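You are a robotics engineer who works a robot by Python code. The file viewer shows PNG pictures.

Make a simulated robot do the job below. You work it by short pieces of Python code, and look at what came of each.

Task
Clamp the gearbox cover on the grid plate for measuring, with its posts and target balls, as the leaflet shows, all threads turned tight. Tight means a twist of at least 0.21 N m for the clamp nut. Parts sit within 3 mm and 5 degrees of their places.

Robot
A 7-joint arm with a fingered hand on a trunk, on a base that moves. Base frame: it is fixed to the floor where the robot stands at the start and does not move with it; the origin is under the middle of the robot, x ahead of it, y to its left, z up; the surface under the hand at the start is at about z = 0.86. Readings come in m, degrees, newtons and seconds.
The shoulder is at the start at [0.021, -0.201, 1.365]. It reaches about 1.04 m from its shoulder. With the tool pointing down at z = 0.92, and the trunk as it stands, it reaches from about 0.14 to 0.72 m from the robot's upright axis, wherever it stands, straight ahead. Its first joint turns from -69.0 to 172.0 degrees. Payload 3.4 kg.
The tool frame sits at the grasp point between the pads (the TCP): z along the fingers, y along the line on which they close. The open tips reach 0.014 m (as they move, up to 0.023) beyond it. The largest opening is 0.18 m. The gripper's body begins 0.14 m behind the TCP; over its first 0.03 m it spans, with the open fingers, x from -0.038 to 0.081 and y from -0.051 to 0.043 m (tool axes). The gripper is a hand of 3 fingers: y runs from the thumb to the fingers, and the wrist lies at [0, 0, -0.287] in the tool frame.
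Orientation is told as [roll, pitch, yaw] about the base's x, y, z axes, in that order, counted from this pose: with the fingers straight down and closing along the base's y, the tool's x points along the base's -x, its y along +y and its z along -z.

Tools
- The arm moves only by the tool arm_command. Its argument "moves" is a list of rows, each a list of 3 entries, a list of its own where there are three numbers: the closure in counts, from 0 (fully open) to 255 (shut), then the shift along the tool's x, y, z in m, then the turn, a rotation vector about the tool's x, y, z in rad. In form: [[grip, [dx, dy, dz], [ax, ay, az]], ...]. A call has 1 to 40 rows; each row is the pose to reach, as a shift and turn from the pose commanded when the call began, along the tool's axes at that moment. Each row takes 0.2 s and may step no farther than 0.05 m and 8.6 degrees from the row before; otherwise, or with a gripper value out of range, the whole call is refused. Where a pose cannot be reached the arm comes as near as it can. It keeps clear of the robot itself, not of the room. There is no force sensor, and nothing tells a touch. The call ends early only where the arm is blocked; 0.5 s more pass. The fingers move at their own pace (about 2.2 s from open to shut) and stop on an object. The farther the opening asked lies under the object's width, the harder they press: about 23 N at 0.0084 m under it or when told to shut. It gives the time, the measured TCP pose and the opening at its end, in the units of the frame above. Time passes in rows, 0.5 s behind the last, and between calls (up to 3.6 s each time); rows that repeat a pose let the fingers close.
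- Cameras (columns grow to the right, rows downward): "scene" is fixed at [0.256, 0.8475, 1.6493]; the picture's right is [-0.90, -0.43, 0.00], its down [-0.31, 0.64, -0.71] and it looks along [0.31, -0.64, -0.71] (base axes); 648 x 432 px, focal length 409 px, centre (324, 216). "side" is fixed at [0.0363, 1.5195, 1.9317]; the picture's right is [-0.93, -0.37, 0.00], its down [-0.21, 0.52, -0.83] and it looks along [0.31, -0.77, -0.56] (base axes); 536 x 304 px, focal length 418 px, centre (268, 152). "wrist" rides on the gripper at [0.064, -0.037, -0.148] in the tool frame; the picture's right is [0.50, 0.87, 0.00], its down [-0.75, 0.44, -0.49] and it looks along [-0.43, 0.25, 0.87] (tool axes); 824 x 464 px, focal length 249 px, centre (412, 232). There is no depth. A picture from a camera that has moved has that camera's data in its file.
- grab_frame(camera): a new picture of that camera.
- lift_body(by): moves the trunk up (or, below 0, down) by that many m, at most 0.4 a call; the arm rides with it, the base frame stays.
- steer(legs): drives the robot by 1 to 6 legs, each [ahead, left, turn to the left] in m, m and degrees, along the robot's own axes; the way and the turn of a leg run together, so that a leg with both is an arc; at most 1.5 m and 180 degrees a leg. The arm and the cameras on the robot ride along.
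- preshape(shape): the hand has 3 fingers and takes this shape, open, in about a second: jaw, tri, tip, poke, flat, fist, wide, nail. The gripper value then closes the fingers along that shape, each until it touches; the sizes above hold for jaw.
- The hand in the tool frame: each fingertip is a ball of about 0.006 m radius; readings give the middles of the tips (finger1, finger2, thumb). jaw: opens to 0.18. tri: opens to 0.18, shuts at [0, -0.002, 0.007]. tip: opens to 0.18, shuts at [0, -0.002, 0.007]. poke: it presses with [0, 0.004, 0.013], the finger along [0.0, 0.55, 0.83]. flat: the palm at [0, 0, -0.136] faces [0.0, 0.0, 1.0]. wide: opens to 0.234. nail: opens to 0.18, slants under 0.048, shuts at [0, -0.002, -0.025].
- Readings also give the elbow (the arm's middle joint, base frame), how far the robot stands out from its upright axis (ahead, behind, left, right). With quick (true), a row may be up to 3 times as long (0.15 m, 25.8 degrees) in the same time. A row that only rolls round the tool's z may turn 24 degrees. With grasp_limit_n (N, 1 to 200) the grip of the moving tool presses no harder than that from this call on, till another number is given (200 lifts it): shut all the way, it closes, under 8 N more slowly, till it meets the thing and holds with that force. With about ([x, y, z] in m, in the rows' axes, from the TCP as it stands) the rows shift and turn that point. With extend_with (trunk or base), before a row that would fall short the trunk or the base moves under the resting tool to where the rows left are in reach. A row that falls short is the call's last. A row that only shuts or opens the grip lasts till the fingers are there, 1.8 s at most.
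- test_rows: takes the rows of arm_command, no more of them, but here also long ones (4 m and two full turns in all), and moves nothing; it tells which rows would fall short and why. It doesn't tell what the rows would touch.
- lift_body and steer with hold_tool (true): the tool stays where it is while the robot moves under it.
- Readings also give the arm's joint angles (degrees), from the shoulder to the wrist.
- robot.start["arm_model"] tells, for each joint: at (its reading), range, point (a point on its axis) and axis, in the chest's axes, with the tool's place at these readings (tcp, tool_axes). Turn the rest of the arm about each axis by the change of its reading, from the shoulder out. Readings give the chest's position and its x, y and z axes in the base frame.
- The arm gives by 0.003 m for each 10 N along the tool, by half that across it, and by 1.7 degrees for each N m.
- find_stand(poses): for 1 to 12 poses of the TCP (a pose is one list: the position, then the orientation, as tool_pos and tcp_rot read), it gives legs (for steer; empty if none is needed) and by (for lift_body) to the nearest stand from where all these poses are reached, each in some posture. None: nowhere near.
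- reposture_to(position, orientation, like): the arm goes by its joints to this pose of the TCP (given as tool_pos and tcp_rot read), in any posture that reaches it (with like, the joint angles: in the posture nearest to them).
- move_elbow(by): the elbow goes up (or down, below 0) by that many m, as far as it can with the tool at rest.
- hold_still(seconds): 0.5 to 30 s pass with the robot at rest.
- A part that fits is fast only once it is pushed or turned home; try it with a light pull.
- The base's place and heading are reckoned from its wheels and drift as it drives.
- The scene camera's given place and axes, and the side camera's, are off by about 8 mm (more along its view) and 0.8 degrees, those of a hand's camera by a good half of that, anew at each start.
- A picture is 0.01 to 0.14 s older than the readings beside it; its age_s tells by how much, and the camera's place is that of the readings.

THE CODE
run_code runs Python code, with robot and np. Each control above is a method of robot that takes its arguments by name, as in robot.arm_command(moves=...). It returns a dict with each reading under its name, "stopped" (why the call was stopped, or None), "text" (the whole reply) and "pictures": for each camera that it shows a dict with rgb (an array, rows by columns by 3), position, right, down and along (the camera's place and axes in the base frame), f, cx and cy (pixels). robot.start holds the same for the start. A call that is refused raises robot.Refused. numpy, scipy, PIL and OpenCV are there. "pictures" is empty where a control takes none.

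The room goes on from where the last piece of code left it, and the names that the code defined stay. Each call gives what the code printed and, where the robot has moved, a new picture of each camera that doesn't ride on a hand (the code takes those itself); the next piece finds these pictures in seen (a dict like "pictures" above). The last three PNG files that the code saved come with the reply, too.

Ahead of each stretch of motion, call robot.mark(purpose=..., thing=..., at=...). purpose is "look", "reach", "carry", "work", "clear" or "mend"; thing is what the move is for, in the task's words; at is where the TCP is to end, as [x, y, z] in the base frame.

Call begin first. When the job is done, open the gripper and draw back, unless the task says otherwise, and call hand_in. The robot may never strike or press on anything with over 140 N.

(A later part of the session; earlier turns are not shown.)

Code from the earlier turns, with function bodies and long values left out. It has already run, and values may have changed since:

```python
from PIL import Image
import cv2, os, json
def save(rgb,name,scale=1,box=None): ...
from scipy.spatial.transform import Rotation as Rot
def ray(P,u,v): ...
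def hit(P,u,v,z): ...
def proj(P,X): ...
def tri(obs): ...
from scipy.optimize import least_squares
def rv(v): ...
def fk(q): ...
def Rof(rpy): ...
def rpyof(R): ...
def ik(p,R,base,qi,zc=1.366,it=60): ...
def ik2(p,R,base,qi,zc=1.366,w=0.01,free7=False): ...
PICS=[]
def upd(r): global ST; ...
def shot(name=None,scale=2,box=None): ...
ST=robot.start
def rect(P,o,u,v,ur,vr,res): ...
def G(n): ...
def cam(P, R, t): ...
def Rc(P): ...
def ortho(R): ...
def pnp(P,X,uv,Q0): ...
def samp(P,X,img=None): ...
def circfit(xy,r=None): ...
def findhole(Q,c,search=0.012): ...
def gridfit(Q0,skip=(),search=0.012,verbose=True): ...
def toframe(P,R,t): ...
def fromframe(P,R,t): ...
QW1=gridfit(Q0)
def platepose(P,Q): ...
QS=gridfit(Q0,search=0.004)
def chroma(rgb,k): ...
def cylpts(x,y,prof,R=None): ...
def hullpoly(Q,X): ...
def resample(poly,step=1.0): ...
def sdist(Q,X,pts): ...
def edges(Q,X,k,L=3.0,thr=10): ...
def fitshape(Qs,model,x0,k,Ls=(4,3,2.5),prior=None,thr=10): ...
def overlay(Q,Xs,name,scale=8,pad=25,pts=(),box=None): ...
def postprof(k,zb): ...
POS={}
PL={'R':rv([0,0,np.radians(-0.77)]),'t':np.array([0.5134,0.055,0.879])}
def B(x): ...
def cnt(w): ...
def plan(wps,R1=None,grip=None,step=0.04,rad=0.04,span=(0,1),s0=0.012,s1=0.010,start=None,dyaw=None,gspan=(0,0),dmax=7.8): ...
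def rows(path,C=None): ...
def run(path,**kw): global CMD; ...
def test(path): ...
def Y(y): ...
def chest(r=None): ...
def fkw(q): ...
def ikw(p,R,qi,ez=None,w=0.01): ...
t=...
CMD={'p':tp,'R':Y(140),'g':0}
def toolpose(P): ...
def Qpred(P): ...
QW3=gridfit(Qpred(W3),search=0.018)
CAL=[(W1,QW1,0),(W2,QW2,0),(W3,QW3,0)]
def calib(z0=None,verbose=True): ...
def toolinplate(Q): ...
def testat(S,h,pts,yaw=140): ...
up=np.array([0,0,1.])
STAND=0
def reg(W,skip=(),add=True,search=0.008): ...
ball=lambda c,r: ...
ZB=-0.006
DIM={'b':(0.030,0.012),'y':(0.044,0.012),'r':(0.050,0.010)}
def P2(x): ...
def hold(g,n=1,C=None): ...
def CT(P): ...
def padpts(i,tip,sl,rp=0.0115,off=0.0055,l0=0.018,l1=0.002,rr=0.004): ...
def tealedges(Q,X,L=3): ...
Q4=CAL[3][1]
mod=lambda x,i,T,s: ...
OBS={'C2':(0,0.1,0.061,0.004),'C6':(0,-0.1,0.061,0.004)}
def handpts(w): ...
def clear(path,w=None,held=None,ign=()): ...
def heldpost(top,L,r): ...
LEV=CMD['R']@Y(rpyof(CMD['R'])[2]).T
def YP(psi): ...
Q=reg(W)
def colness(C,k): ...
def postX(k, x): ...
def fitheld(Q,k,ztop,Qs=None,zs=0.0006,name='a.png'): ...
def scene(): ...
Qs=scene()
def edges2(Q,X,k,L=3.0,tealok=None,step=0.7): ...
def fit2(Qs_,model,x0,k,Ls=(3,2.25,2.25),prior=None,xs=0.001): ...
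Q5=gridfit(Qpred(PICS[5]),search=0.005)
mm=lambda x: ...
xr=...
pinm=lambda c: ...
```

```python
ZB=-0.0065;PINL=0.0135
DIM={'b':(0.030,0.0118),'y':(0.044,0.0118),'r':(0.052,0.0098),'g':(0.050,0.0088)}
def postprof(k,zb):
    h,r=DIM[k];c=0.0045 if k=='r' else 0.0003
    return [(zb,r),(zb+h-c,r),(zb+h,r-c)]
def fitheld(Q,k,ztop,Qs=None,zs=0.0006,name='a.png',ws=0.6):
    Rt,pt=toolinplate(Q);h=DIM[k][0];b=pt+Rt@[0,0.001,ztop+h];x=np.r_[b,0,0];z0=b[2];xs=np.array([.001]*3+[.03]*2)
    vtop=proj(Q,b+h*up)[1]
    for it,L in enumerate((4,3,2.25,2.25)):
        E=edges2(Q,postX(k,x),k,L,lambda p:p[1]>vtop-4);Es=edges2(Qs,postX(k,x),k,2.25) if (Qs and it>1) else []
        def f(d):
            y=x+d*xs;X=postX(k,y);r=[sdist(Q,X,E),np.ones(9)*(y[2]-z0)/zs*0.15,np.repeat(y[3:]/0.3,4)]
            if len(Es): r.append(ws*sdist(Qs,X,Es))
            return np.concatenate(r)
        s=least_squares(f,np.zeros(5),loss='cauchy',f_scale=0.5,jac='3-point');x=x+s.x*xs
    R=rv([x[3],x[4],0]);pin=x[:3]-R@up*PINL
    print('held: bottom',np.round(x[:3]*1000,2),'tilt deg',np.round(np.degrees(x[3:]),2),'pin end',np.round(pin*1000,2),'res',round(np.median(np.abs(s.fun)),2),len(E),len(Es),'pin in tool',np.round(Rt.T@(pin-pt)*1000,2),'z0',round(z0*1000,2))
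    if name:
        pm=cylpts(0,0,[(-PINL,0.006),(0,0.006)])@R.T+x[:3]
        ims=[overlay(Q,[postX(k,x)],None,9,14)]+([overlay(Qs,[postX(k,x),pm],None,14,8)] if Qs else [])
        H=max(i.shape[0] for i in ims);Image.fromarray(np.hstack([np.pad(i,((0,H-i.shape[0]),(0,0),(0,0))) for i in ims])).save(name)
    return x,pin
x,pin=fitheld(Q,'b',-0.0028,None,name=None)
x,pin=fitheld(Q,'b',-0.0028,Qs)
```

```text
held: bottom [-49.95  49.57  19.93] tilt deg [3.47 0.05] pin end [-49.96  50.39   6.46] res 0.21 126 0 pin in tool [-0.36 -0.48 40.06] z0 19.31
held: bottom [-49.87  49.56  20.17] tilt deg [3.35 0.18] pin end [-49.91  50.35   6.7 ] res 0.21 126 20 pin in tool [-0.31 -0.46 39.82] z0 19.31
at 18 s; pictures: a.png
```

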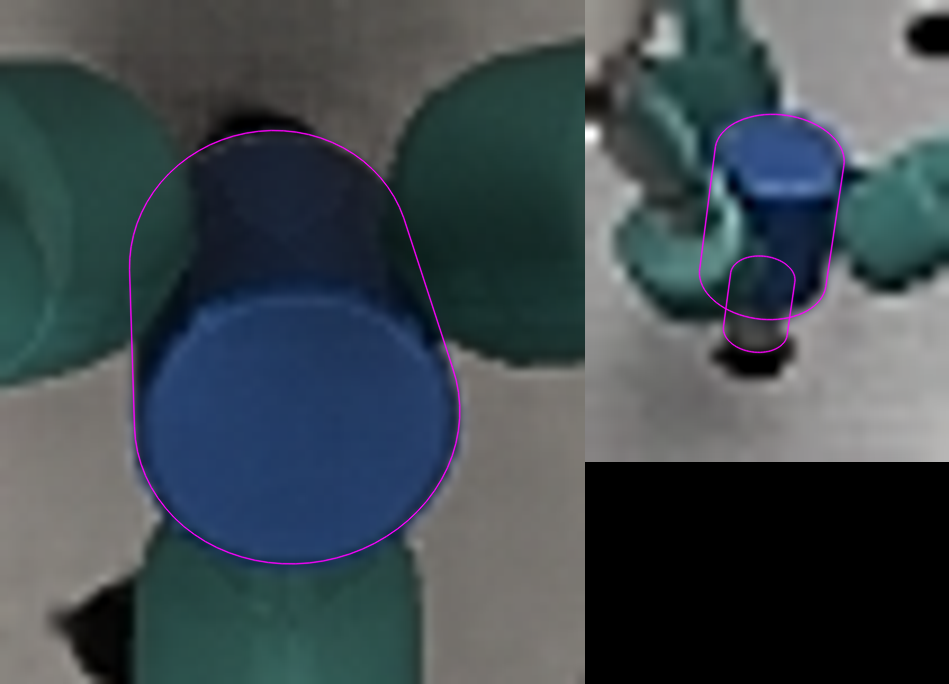

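```python
def aligned(Q,x,pin,dest,frac=1.0):
    # commanded pose that makes the held part upright with its point pin at dest (plate frame)
    Rt,pt=toolinplate(Q);D=rv([-x[3]*frac,-x[4]*frac,0])
    pn=np.array(dest)+D@(pt-pin)
    return {'p':CMD['p']+PL['R']@(pn-pt),'R':PL['R']@D@PL['R'].T@CMD['R'],'g':CMD['g']}
def downs(C,ds,g=None): return [{'p':C['p']-PL['R']@up*d,'R':C['R'],'g':C['g'] if g is None else g} for d in ds]
A=aligned(Q,x,pin,G('B3')+0.004*up)
p=[A]+downs(A,[0.002,0.004,0.007,0.011,0.015,0.018,0.020])
r=run(p);print(r['fingertips'])
W=shot('b.png');Q=reg(W,add=False)
x,pin=fitheld(Q,'b',-0.0028,scene(),zs=0.002)
```

```text
t 19.7 pos [0.4702, 0.1075, 0.9046] rot [2.9, 1.2, 164.1] w 0.0225 q [-28.6, 106.3, -11.2, 123.6, -103.7, 51.0, -7.3] stopped None
  rows 8 read-cmd mm [ 0.1 -0.9  1.5] deg [ 0.14 -0.07 -0.08]
[[0.0132, 0.0094, 0.0055], [-0.0142, 0.0078, 0.006], [0.0001, -0.0138, 0.0063]]
holes 14 rms 0.133 rad 0.00687
tool in plate mm [-50.35  51.68  25.36] cmd [-50.44  52.15  24.17] rpy [  2.85   1.24 165.  ]
held: bottom [-50.3   49.41  -0.01] tilt deg [-1.22  1.17] pin end [-50.58  49.13 -13.51] res 0.15 122 20 pin in tool [-0.39  0.59 38.94] z0 -1.76
at 20 s; pictures: scene, side, b.png, a.png
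```

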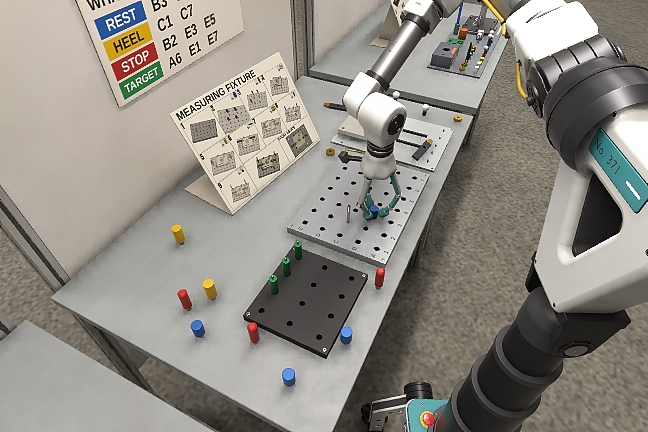

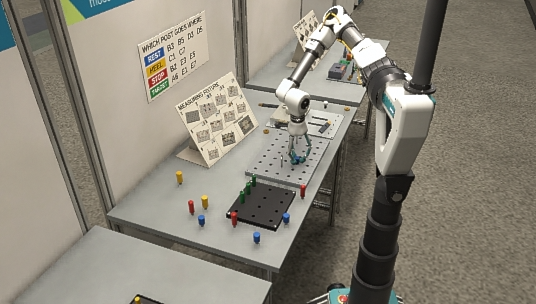

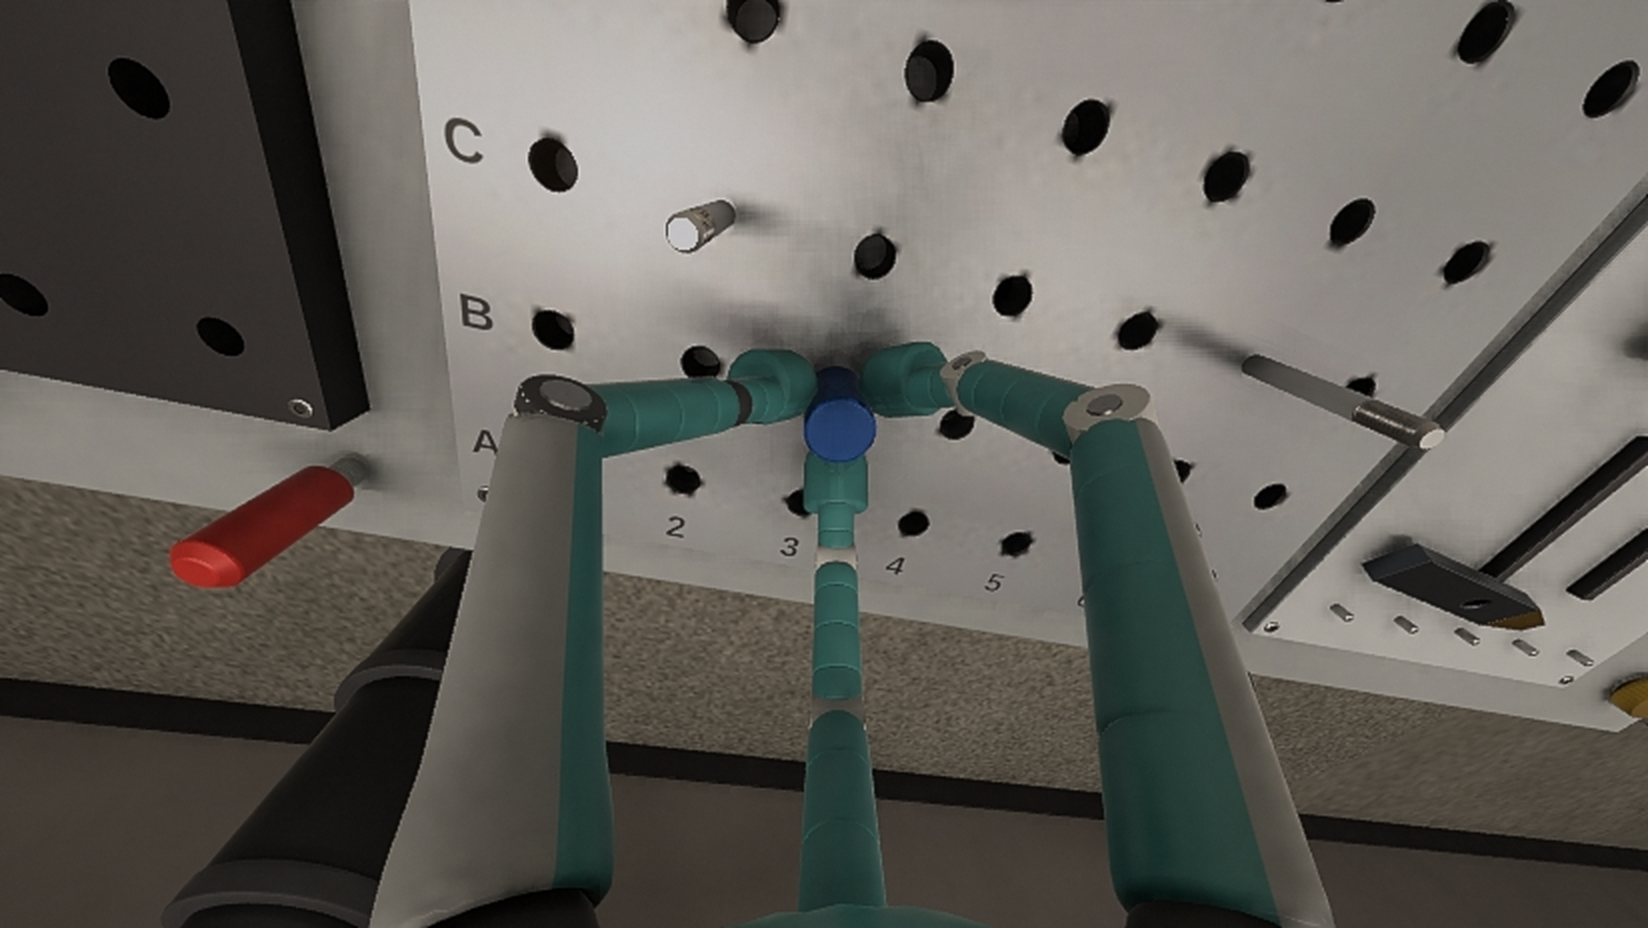

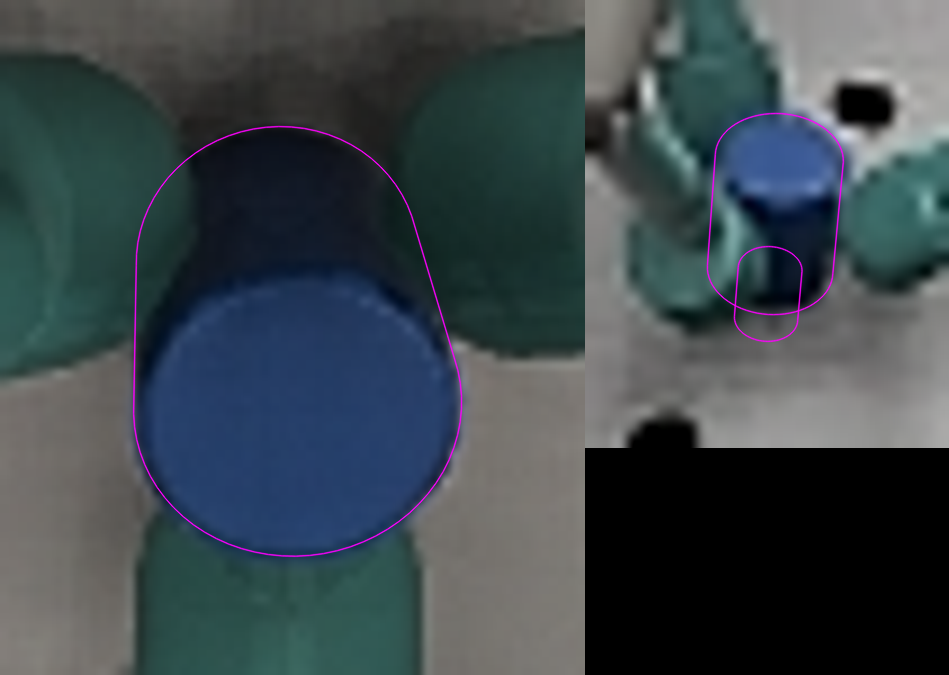

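```python
robot.mark(purpose='work',thing='rest post',at=[float(a) for a in CMD['p']])
C0=dict(CMD)
r=run(downs(C0,[0.002,0.003]))
W=shot();Q=reg(W,add=False);x,pin=fitheld(Q,'b',-0.0035,scene(),zs=0.002,name=None)
r=run(downs(C0,[-0.001,-0.0045]));print(r['fingertips'])
W=shot();Q=reg(W,add=False);x,pin=fitheld(Q,'b',-0.0035,scene(),zs=0.002)
```

```text
t 20.3 pos [0.4706, 0.1072, 0.904] rot [2.9, 1.3, 164.1] w 0.0233 q [-29.2, 105.9, -10.5, 123.5, -104.0, 51.4, -7.3] stopped None
  rows 2 read-cmd mm [ 0.5 -1.2  3.9] deg [ 0.12 -0.17 -0.08]
holes 14 rms 0.117 rad 0.00687
tool in plate mm [-50.35  52.18  24.46] cmd [-50.44  52.15  21.17] rpy [  2.88   1.31 164.99]
held: bottom [-50.21  49.32   0.3 ] tilt deg [-1.66  1.48] pin end [-50.56  48.93 -13.19] res 0.21 118 21 pin in tool [-0.23  1.3  37.77] z0 -1.95
t 21.3 pos [0.4712, 0.1075, 0.9071] rot [2.9, 1.2, 164.1] w 0.0226 q [-27.9, 106.7, -11.8, 123.8, -103.3, 50.9, -7.3] stopped None
  rows 2 read-cmd mm [ 1.1 -0.9 -0.5] deg [ 0.14 -0.07 -0.08]
[[0.0132, 0.0094, 0.0055], [-0.014, 0.008, 0.0053], [-0.0004, -0.0151, 0.006]]
holes 15 rms 0.125 rad 0.00687
tool in plate mm [-50.44  51.69  27.69] cmd [-50.44  52.15  28.67] rpy [  2.85   1.2  164.96]
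held: bottom [-50.24  49.89   2.63] tilt deg [-1.47  0.87] pin end [-50.44  49.54 -10.86] res 0.15 117 20 pin in tool [-0.25  0.16 38.61] z0 1.28
at 21 s; pictures: scene, side, a.png
```

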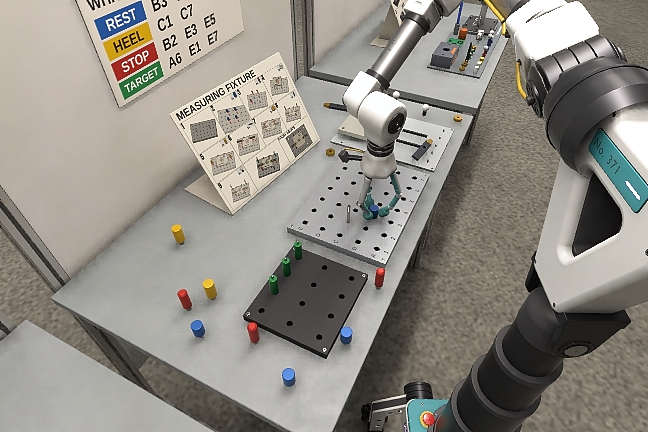

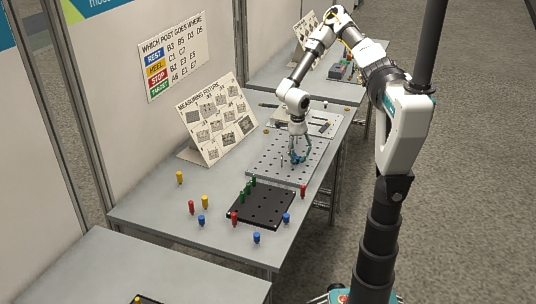

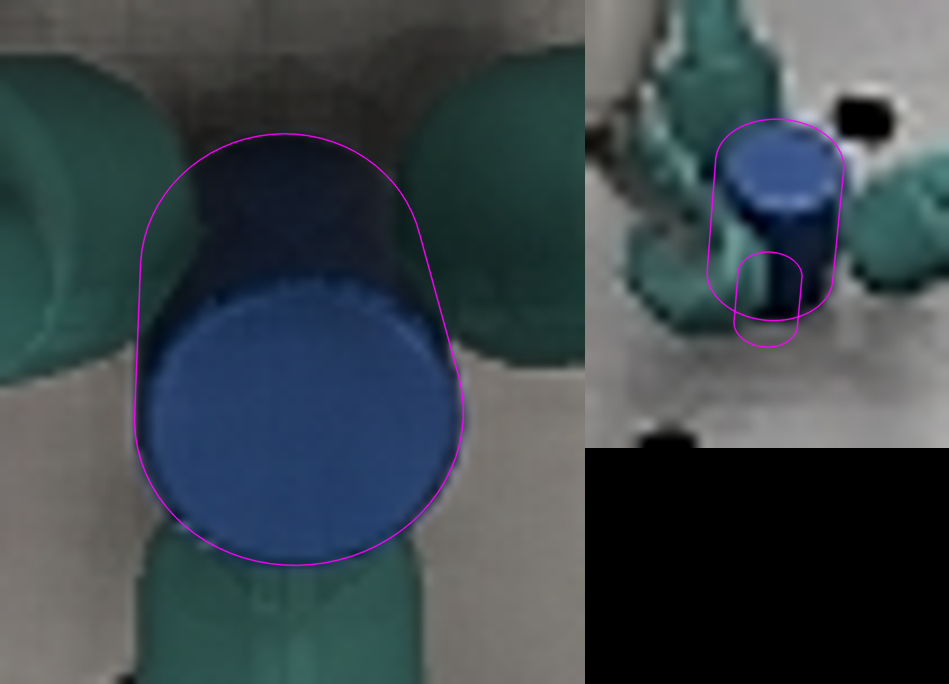

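```python
p=downs(C0,[-0.002,0.0005,0.0005])
run(p)
robot.mark(purpose='clear',thing='rest post',at=[float(a) for a in B(G('B3')+0.115*up)])
OBS['B3']=(*G('B3')[:2],0.030,0.012)
p=downs(C0,[-0.0005],cnt(0.044))+downs(C0,[-0.0005],cnt(0.044))
p+=plan([p[-1]['p']+0.09*up],LEV@YP(150),start=p[-1],span=(0.4,1),s0=0.008,s1=0.02)
clear(p,0.044);run(p)
W=shot();Q=reg(W,skip=['B3'])
print(fit2([Q,scene()],lambda x:cylpts(x[0],x[1],postprof('b',x[2])),[*G('B3')],'b'))
def odo(r): return np.array(r['robot x, y, heading'])
def steer(leg):
    global CMD,STAND
    r0=ST;r=upd(robot.steer(legs=[leg]));print(r['robot x, y, heading'],r['chest position'])
    dy=np.radians(r['tcp_rot'][2]-r0['tcp_rot'][2]);Rz=rv([0,0,dy])
    CMD={'p':np.array(r['tool_pos'])*[1,1,0]+[0,0,CMD['p'][2]],'R':Rz@CMD['R'],'g':CMD['g']};STAND+=1
    return r
robot.mark(purpose='reach',thing='rest post',at=[float(a) for a in B([*POS['b2'],0.021])])
steer([-0.076,0.026,41.5])
W=shot('a.png');Q=reg(W,skip=['B3'],search=0.018)
```

```text
t 22.4 pos [0.4714, 0.1086, 0.9037] rot [2.9, 1.3, 164.1] w 0.023 q [-28.9, 105.9, -10.6, 123.6, -103.9, 51.5, -7.3] stopped None
  rows 3 read-cmd mm [1.3 0.2 1.1] deg [ 0.12 -0.17 -0.08]
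clearance mm {'B3': 7, 'C2': 22, 'C6': 99, 'r1': 147}
t 24.4 pos [0.4703, 0.1067, 0.9939] rot [-0.4, 0.0, 149.0] w 0.042 q [-5.6, 120.3, -30.7, 128.4, -84.9, 43.4, -5.0] stopped None
  rows 7 read-cmd mm [ 0.2 -1.7  0.3] deg [ 0.27 -0.02 -0.16]
holes 17 rms 0.108 rad 0.00681
tool in plate mm [-50.14  51.51 115.42] cmd [-50.51  52.33 114.67] rpy [ -0.27   0.11 149.9 ]
(array([-0.0502,  0.0498,  0.0005]), 0.111, [128, 58])
t 26.8 pos [0.4613, 0.4141, 0.9942] rot [-0.3, 0.0, -168.7] w 0.042 q [-5.6, 120.1, -30.9, 128.3, -84.9, 43.4, -5.2] stopped None
[-0.0052, 0.3248, 66.8] [-0.0024, 0.3218, 1.3625]
holes 18 rms 0.076 rad 0.00658
tool in plate mm [-62.82 353.56 114.78] cmd [-63.79 357.87 114.03] rpy [  -0.18   -0.06 -168.34]
at 27 s; pictures: scene, side, a.png
```

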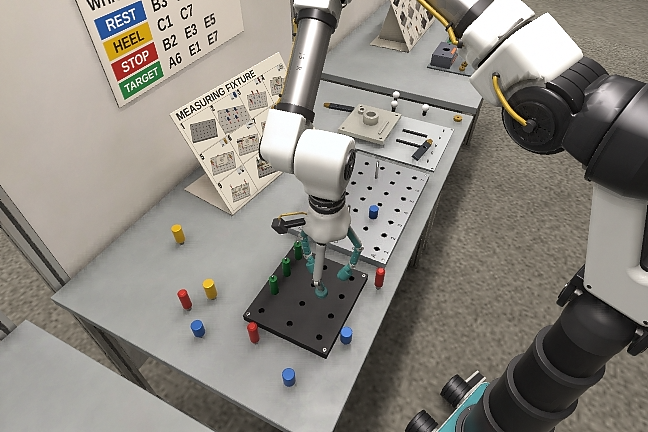

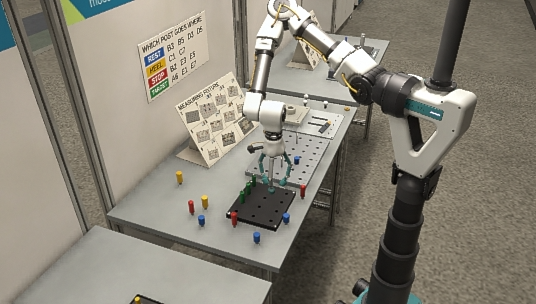

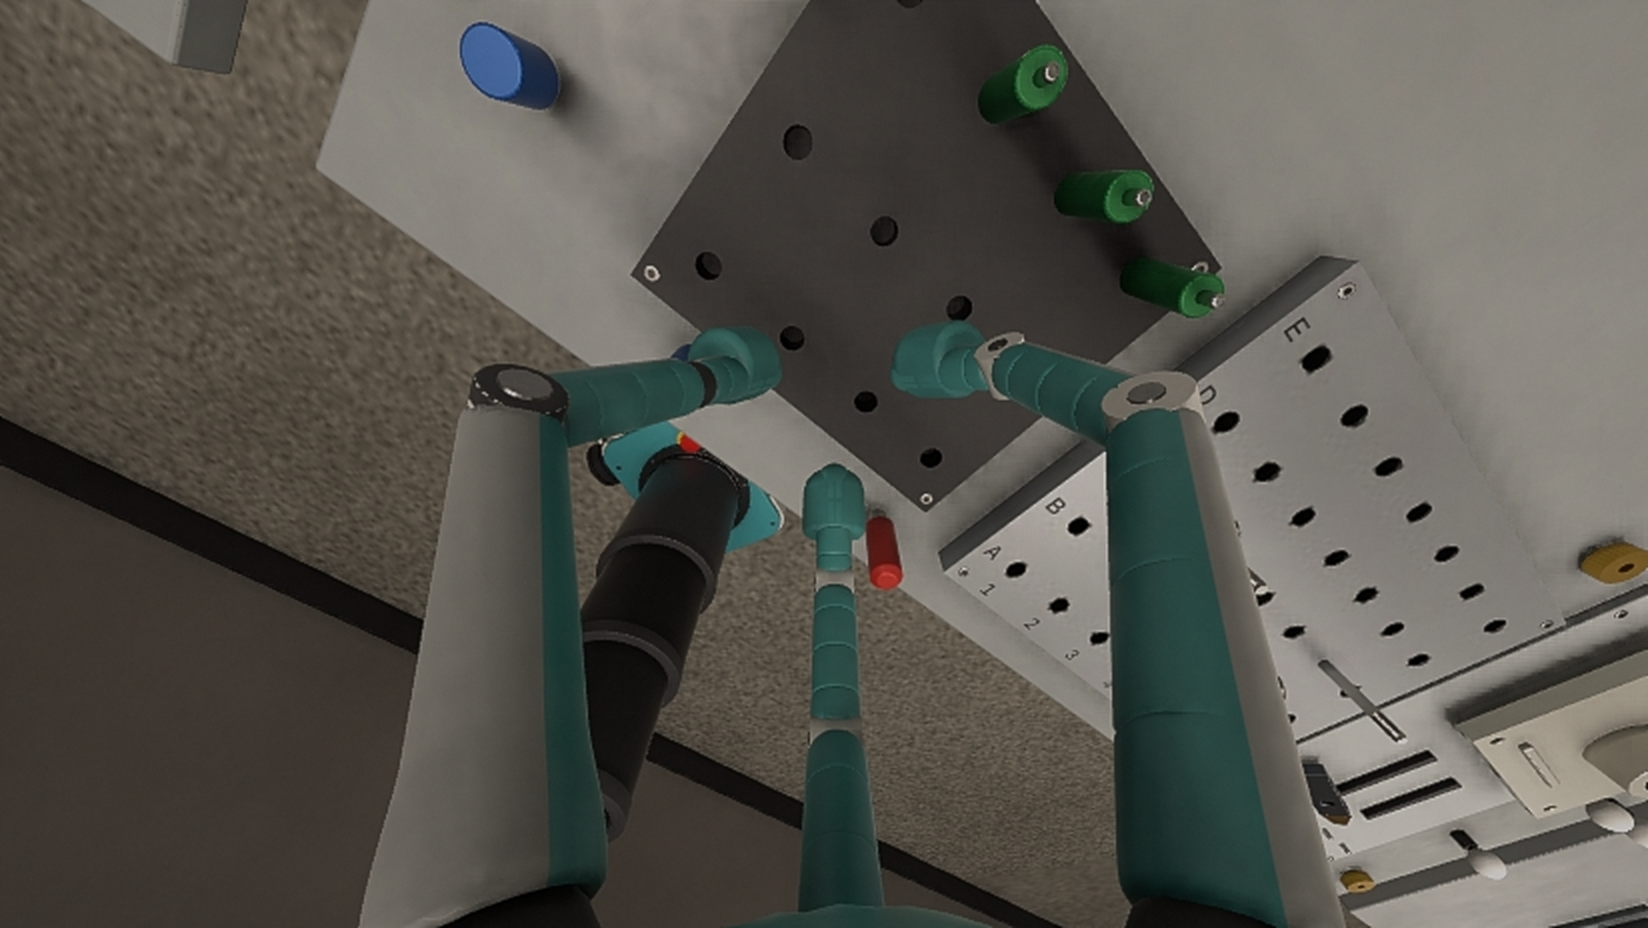

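```python
calib()
GC=np.array([0,0.0016,0])
def over(k,psi,z): return B([*POS[k],z])-YP(psi)@GC
def upd_lev():
    # command that gave a level tool in the last registered picture
    global LEV
    W_,Q_,_=CAL[-1];Rt,_=toolinplate(Q_);psi=rpyof(Rt)[2]
    LEV=CMD['R']@(PL['R']@Rt).T
upd_lev();print(np.degrees(Rot.from_matrix(LEV).as_rotvec()))
def measure_standing(k,name='a.png',skip=()):
    W=shot('b.png');Q=Qpred(W)
    x,e,n=fit2([Q],lambda x:cylpts(x[0],x[1],postprof(k[0],ZB)),POS[k],k[0],Ls=(6,4,2.5,2.25))
    Rt,pt=toolinplate(Q);print(k,'seen at',x*1000,'known',POS[k]*1000,e,n,'tool',pt*1000,np.round(rpyof(Rt),2))
    overlay(Q,[cylpts(*x,postprof(k[0],ZB))],name,6,30)
    return Q,x
psi=185
p=plan([over('b2',psi,0.085),over('b2',psi,0.058)],LEV@YP(psi),cnt(0.046),s1=0.008)
clear(p);print(test(p).split('\n')[0]);run(p)
Q,x=measure_standing('b2')
```

```text
HE deg [ 0.457  -0.3712  0.0065] mm [-4.4772  0.601  -2.0115] plate [ 0.1186  0.0506 -0.2558] [0.5231 0.0602 0.8788]
[[ 0.16  0.27  0.6   0.01 -0.   -0.05]
 [ 0.14 -1.22 -0.56 -0.09  0.03 -0.01]
 [ 0.15  0.06  0.38 -0.05 -0.01  0.01]
 [-0.03  0.3  -0.3   0.08  0.05 -0.  ]
 [-0.4   0.45 -0.22 -0.03 -0.03  0.03]
 [ 0.   -0.    0.14 -0.01  0.02  0.  ]]
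[-0.1067 -0.2307  0.1571]
clearance mm {'b2': 21, 'g3': 85, 'b3': 87, 'g2': 87}
every row is in reach
t 28.3 pos [0.3931, 0.4625, 0.9376] rot [-0.3, 0.0, -175.3] w 0.0442 q [-43.3, 115.5, 7.6, 129.4, -100.9, 48.7, 27.5] stopped None
  rows 5 read-cmd mm [-1.2  0.4 -0.2] deg [ 0.29  0.21 -0.2 ]
b2 seen at [-130.4821  399.1075] known [-130.4415  399.8403] 0.107 [159] tool [-131.5349  401.6866   58.7559] [  -0.15    0.04 -175.04]
at 28 s; pictures: scene, side, b.png, a.png
```

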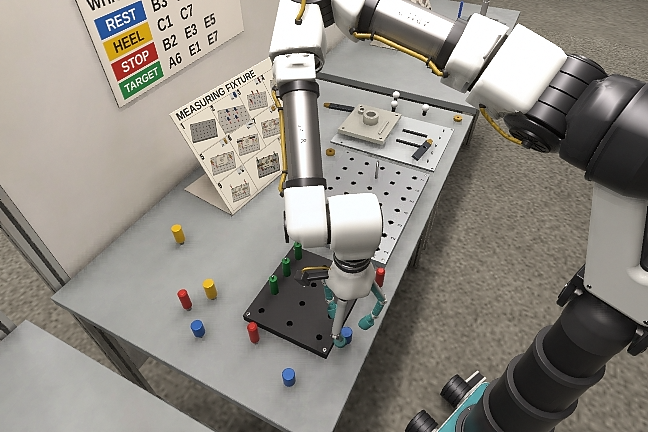

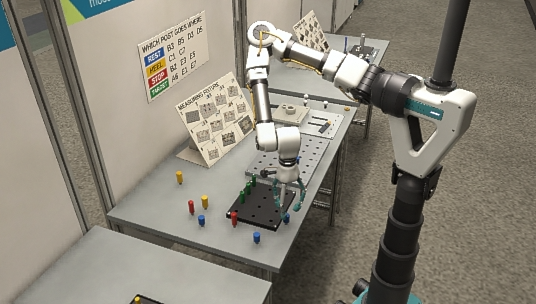

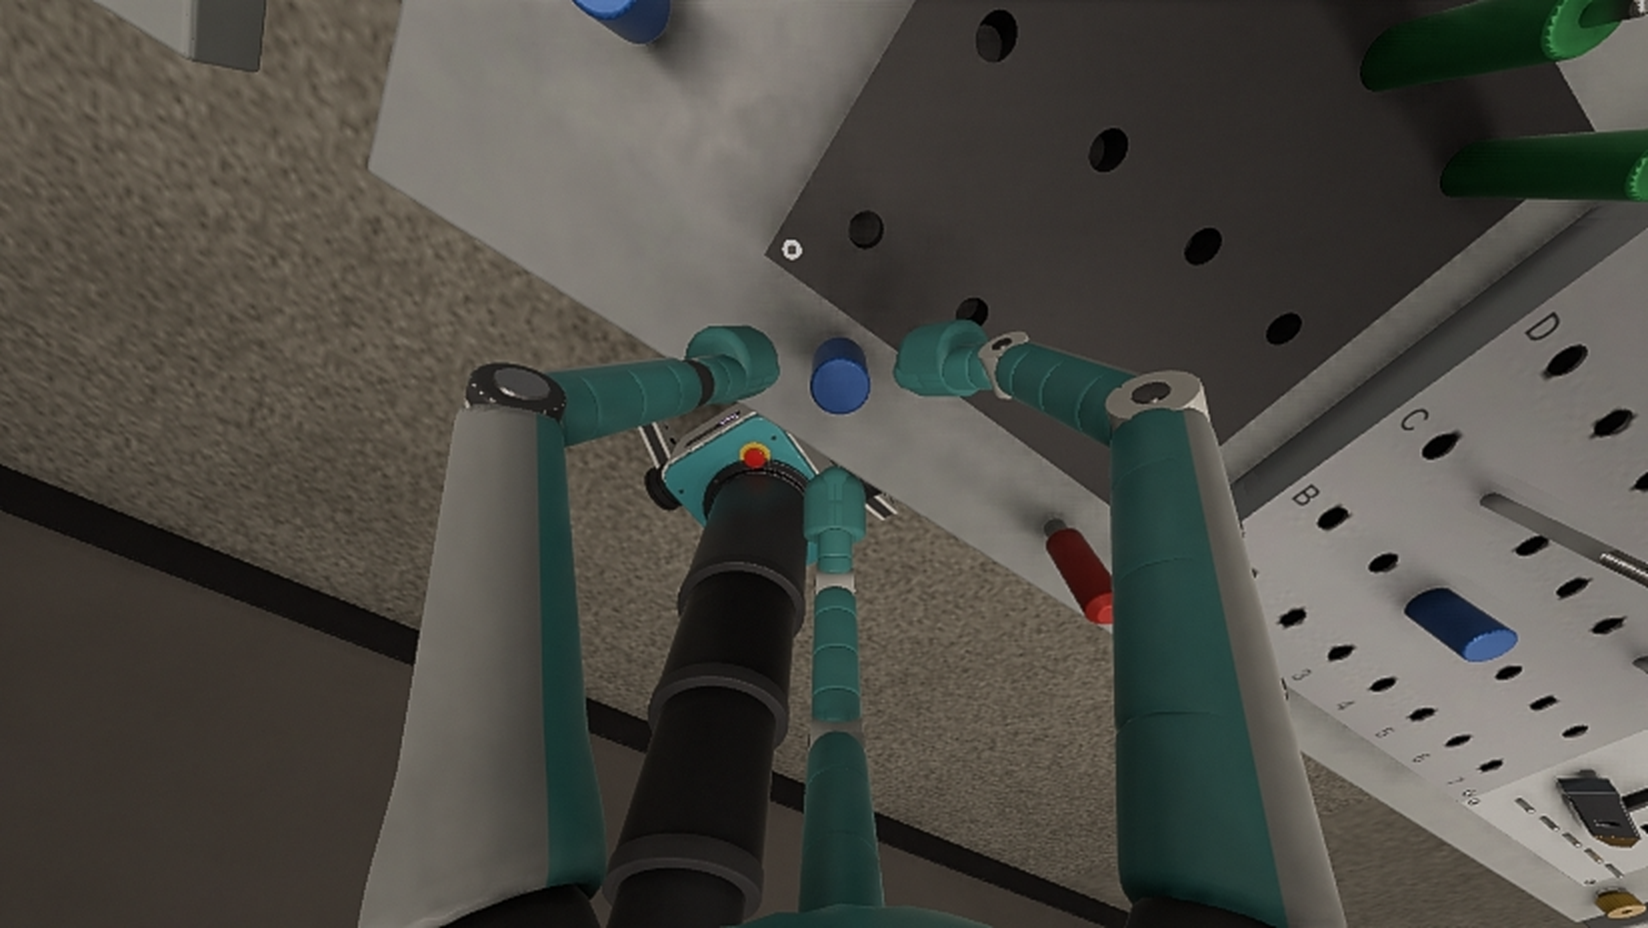

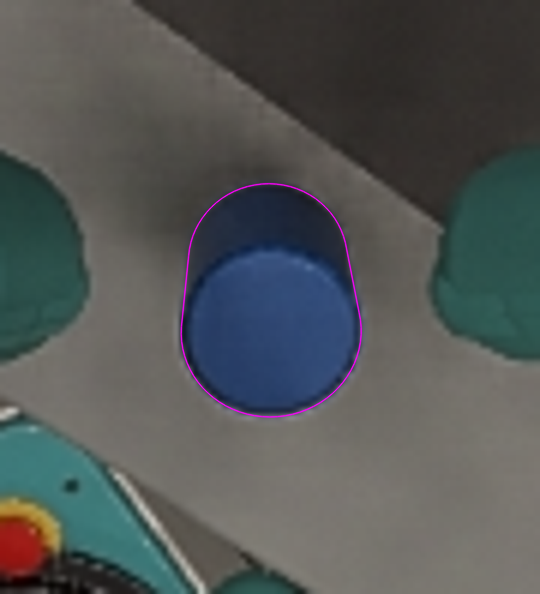

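```python
def grasp(Q,x,z,g=245,wopen=0.044):
    Rt,pt=toolinplate(Q);tgt=CMD['p']+PL['R']@(np.array([x[0],x[1],z])-Rt@GC-pt)
    p=plan([tgt],None,cnt(wopen),step=0.016,s0=0.014,s1=0.005)
    p+=hold(cnt(wopen),1,p[-1])+hold(g,1,p[-1])
    r=run(p);print(r['fingertips']);return r
def carrypath(hn,psi,zh,zc,via=(),lift=None):
    c=P2(CMD['p']);tgt=B(G(hn)+zh*up)-YP(psi)@GC
    w=[B([c[0],c[1],lift or zc])]+[B(v) for v in via]+[tgt+(zc-zh)*up,tgt]
    return plan(w,LEV@YP(psi),rad=0.04,span=(0.1,0.88),step=0.045,s0=0.008,s1=0.007)
def hover_measure(k,ztop,skip):
    W=shot();Q=reg(W,skip=skip);x,pin=fitheld(Q,k,ztop,scene());return Q,x,pin
r=grasp(Q,x,0.0215);assert 0.019<r['grip_width']<0.026
OBS.pop('b2')
p=carrypath('B5',130,0.048,0.105,lift=0.085)
assert clear(p,0.022,heldpost(-0.003,0.043,0.012))>0.008;t=test(p);assert t.startswith('every'),t
robot.mark(purpose='carry',thing='rest post',at=[float(a) for a in B(G('B5')+0.027*up)])
run(p)
FILLED=['B3']
Q,x,pin=hover_measure('b',-0.002,FILLED)
```

```text
t 30.9 pos [0.394, 0.4601, 0.9008] rot [-0.5, -0.1, -175.3] w 0.0076 q [-53.0, 116.8, 11.8, 126.5, -105.6, 45.3, 30.8] stopped None
  rows 6 read-cmd mm [-1.2 -1.   0.3] deg [ 0.48  0.32 -0.2 ]
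[[0.0071, 0.0032, 0.0063], [-0.0068, 0.0041, 0.0074], [-0.0002, -0.0089, 0.0069]]
Traceback (most recent call last):
  File "code32", line 13, in <module>
    r=grasp(Q,x,0.0215);assert 0.019<r['grip_width']<0.026
                               ^^^^^^^^^^^^^^^^^^^^^^^^^^^
AssertionError
at 31 s; pictures: scene, side
```

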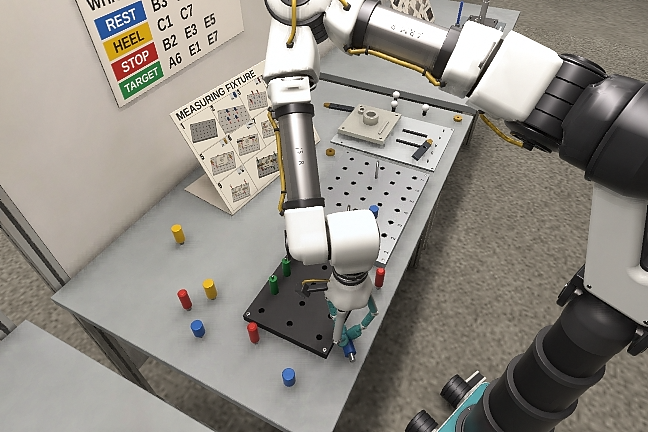

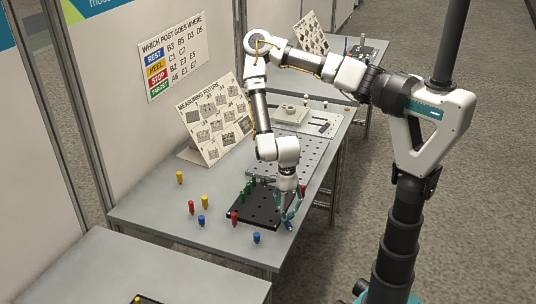

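```python
W=shot('a.png');Qs=scene()
save(Qs['rgb'],'b.png',12,(305,305,395,385))
print(np.abs(Qs['rgb'].astype(float)-seen['scene']['rgb'])[335:375,335:365].mean(),seen['scene']['age_s'])
```

```text
0.8158333333333333 0.037
at 31 s; pictures: a.png, b.png
```

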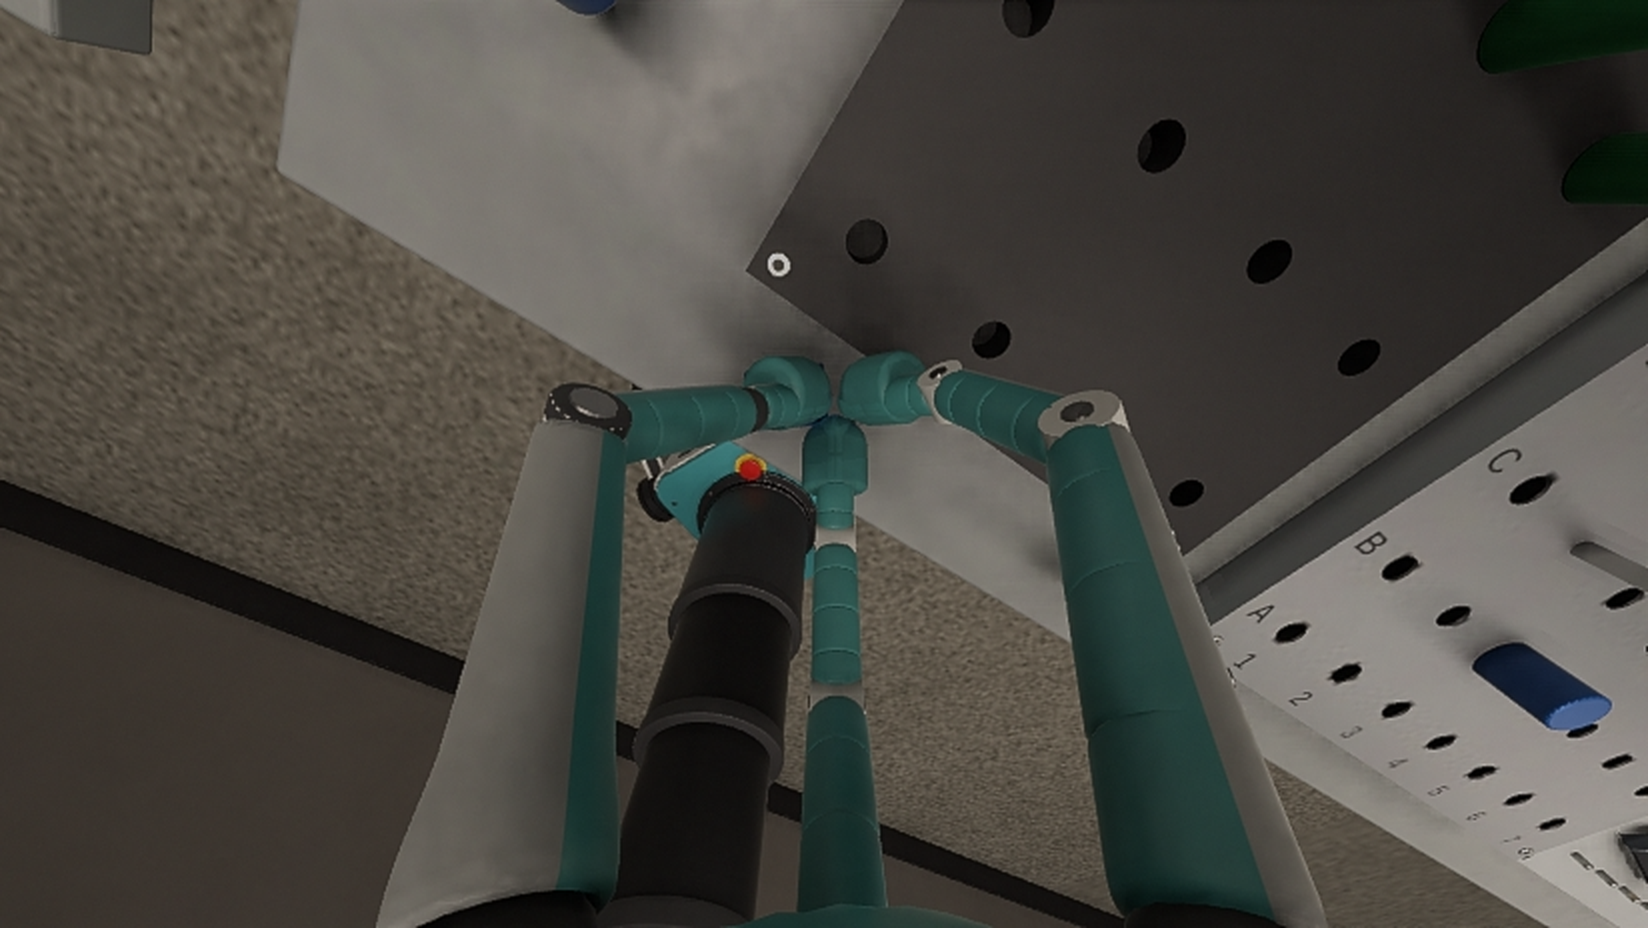

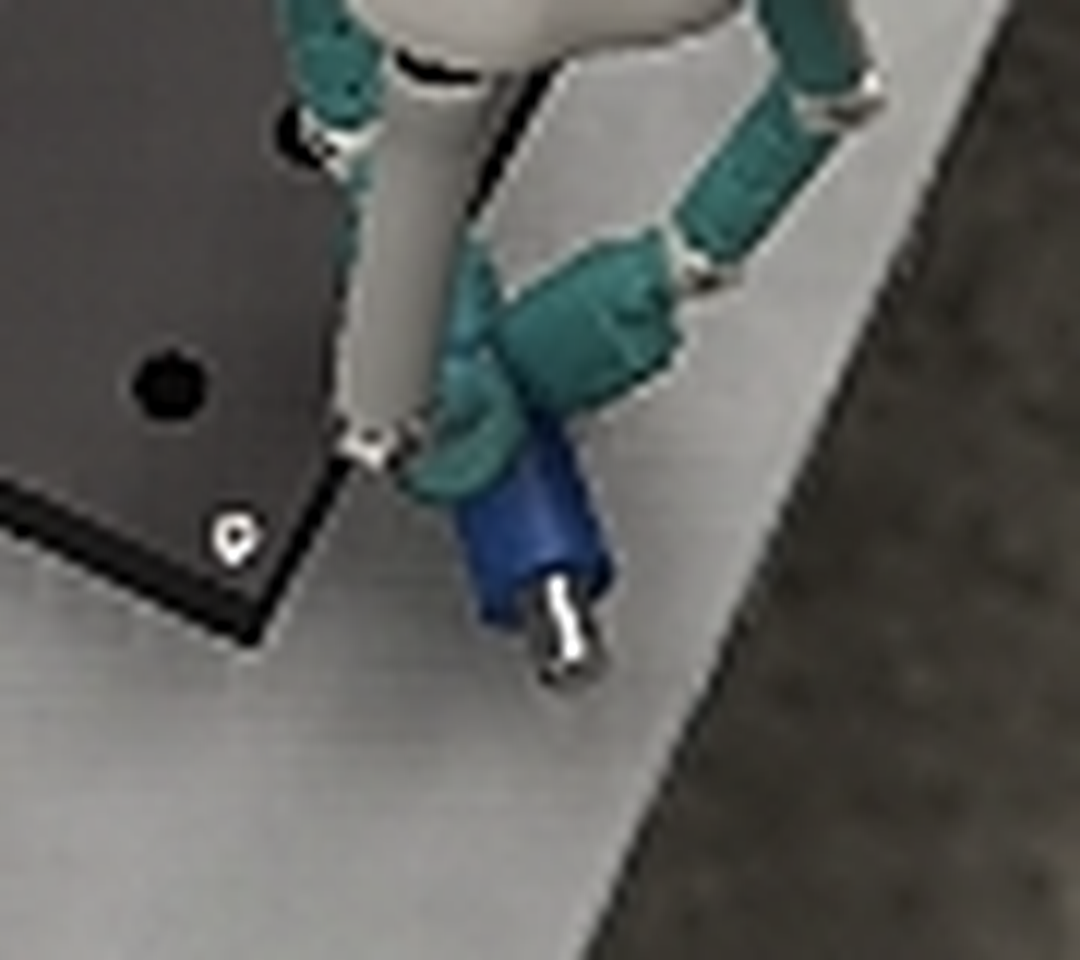

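```python
ZT=-0.020
def lyingX(x,k='b',pin=False):
    # x: shoulder centre x,y,z, azimuth of pin direction, dip
    a=np.array([np.cos(x[3])*np.cos(x[4]),np.sin(x[3])*np.cos(x[4]),-np.sin(x[4])]);u=np.cross(up,a);u/=np.linalg.norm(u);R=np.array([u,np.cross(-a,u),-a]).T
    return cylpts(0,0,[(-PINL,0.006),(0,0.006)] if pin else postprof(k,0))@R.T+x[:3]
pe=hit(Qs,305+570/12,305+660/12,-0.008);sh=hit(Qs,305+545/12,305+590/12,-0.008);print(pe,sh)
x,e,n=fit2([Qs],lambda x:lyingX([x[0],x[1],-0.008,x[2],0]),[sh[0],sh[1],np.arctan2(*(pe-sh)[1::-1])],'b',xs=np.array([.001,.001,.05]));print(x,np.degrees(x[2]),e,n)
xl=[x[0],x[1],-0.008,x[2],0]
print('edge',hit(Qs,305+580/12,305+960/12,ZT),hit(Qs,305+1015/12,305,ZT),'tool',P2(ST['tool_pos']))
overlay(Qs,[lyingX(xl),lyingX(xl,pin=True)],'a.png',14,14);
```

```text
[-0.1601  0.4337 -0.008 ] [-0.1514  0.4243 -0.008 ]
[-0.1524  0.4248  2.2971] 131.6113778702402 0.123 [47]
edge [-0.1801  0.4737 -0.02  ] [-0.1808  0.2737 -0.02  ] tool [-0.1309  0.3994  0.021 ]
at 31 s; pictures: a.png
```

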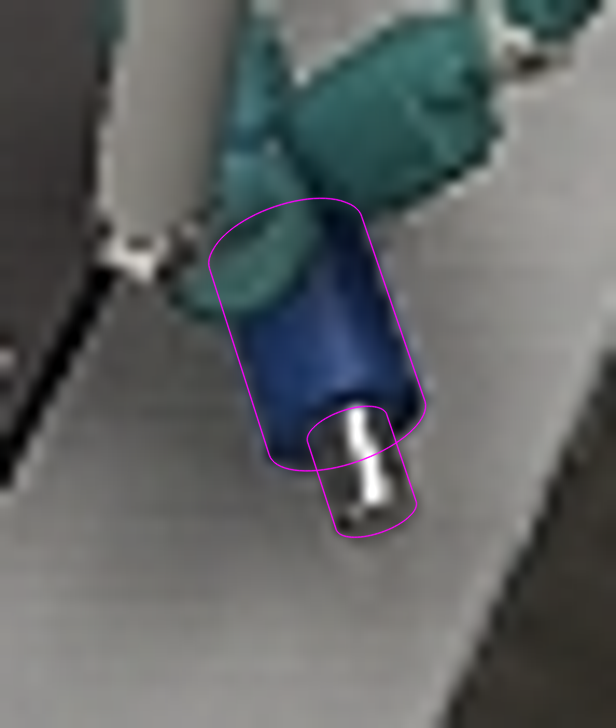

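```python
robot.mark(purpose='mend',thing='rest post',at=[float(a) for a in CMD['p']+0.05*up])
p=downs(CMD,[-0.001,-0.003,-0.006,-0.011,-0.018])+downs(CMD,[-0.028,-0.04,-0.047,-0.05],cnt(0.046))
run(p)
W=shot('b.png',1);Q=gridfit(Qpred(W),skip=FILLED);Qs=scene();print(toolinplate(Q)[1],toolinplate(Qpred(W))[1])
x,e,n=fit2([Qs,Q],lambda x:lyingX([x[0],x[1],x[3],x[2],0]),[xl[0],xl[1],xl[3],-0.008],'b',Ls=(5,3,2.25),xs=np.array([.001,.001,.05,.001]));print(x,np.degrees(x[2]),e,n)
xl=[x[0],x[1],x[3],x[2],0]
overlay(Q,[lyingX(xl),lyingX(xl,pin=True)],'a.png',6,50);
```

```text
t 33.3 pos [0.3953, 0.4601, 0.95] rot [-0.5, -0.1, -175.3] w 0.0458 q [-38.7, 114.1, 5.3, 130.2, -99.2, 50.6, 25.3] stopped None
  rows 9 read-cmd mm [ 0.  -0.9 -0.5] deg [ 0.48  0.32 -0.2 ]
Traceback (most recent call last):
  File "code35", line 5, in <module>
    W=shot('b.png',1);Q=gridfit(Qpred(W),skip=FILLED);Qs=scene();print(toolinplate(Q)[1],toolinplate(Qpred(W))[1])
                                              ^^^^^^
NameError: name 'FILLED' is not defined
at 33 s; pictures: scene, side, b.png
```

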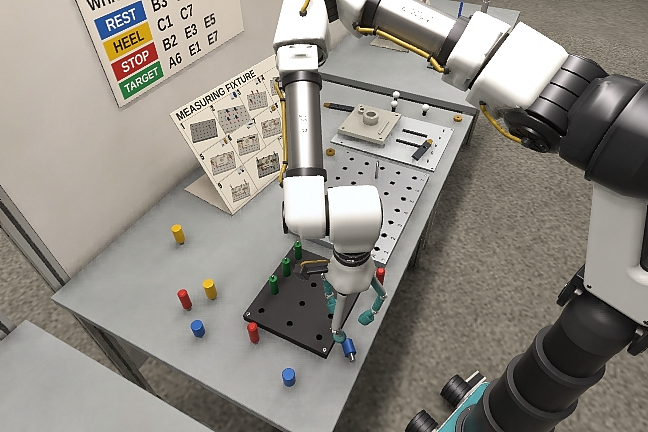

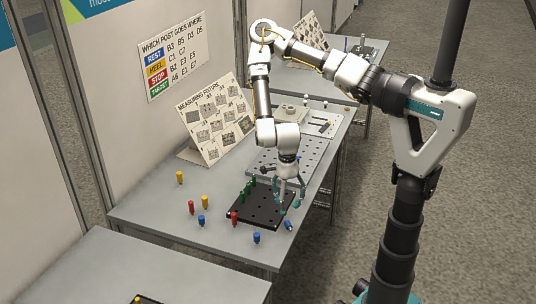

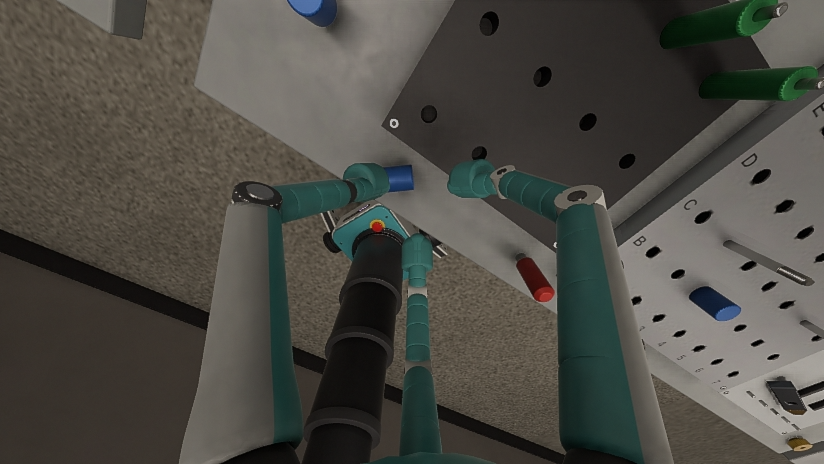

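```python
FILLED=['B3']
Q=gridfit(Qpred(W),skip=FILLED);Qs=scene();print(toolinplate(Q)[1],toolinplate(Qpred(W))[1])
x,e,n=fit2([Qs,Q],lambda x:lyingX([x[0],x[1],x[3],x[2],0]),[xl[0],xl[1],xl[3],-0.008],'b',Ls=(5,3,2.25),xs=np.array([.001,.001,.05,.001]));print(x,np.degrees(x[2]),e,n)
xl=[x[0],x[1],x[3],x[2],0]
print('rack screw',tri([(QS,160+1152/7,215+942/7),(Q,394,123.5),(CAL[-1][1],651/2,273/2)]))
print('rack hole',tri([(QS,160+1114/7,215+855/7),(Q,429,114.5),(CAL[-1][1],708/2,265/2)]))
print('rack corner',tri([(Q,382,126.5),(CAL[-1][1],631/2,275/2),(QW3,157/2*0+758/2,382/2)][:2]))
im1=overlay(Q,[lyingX(xl),lyingX(xl,pin=True)],None,5,50);im2=overlay(Qs,[lyingX(xl),lyingX(xl,pin=True)],None,12,14)
H=max(im1.shape[0],im2.shape[0]);save(np.hstack([np.pad(i,((0,H-i.shape[0]),(0,0),(0,0))) for i in (im1,im2)]),'a.png')
```

```text
holes 16 rms 0.088 rad 0.00665
[-0.1294  0.4001  0.072 ] [-0.1295  0.3995  0.0707]
[-0.1525  0.4249  2.2894 -0.009 ] 131.17345041655327 0.095 [61, 112]
rack screw (array([-0.1021,  0.4423, -0.0006]), [array([-0.1,  0.1]), array([ 0.3, -0.1]), array([-0.1,  0.4])])
rack hole (array([-0.08  ,  0.4229, -0.001 ]), [array([-0.1,  0.1]), array([ 0.3, -0.4]), array([-0.1,  0.6])])
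rack corner (array([-0.1101,  0.4497, -0.0025]), [array([-0.1, -0.3]), array([0.1, 0.3])])
at 33 s; pictures: a.png
```

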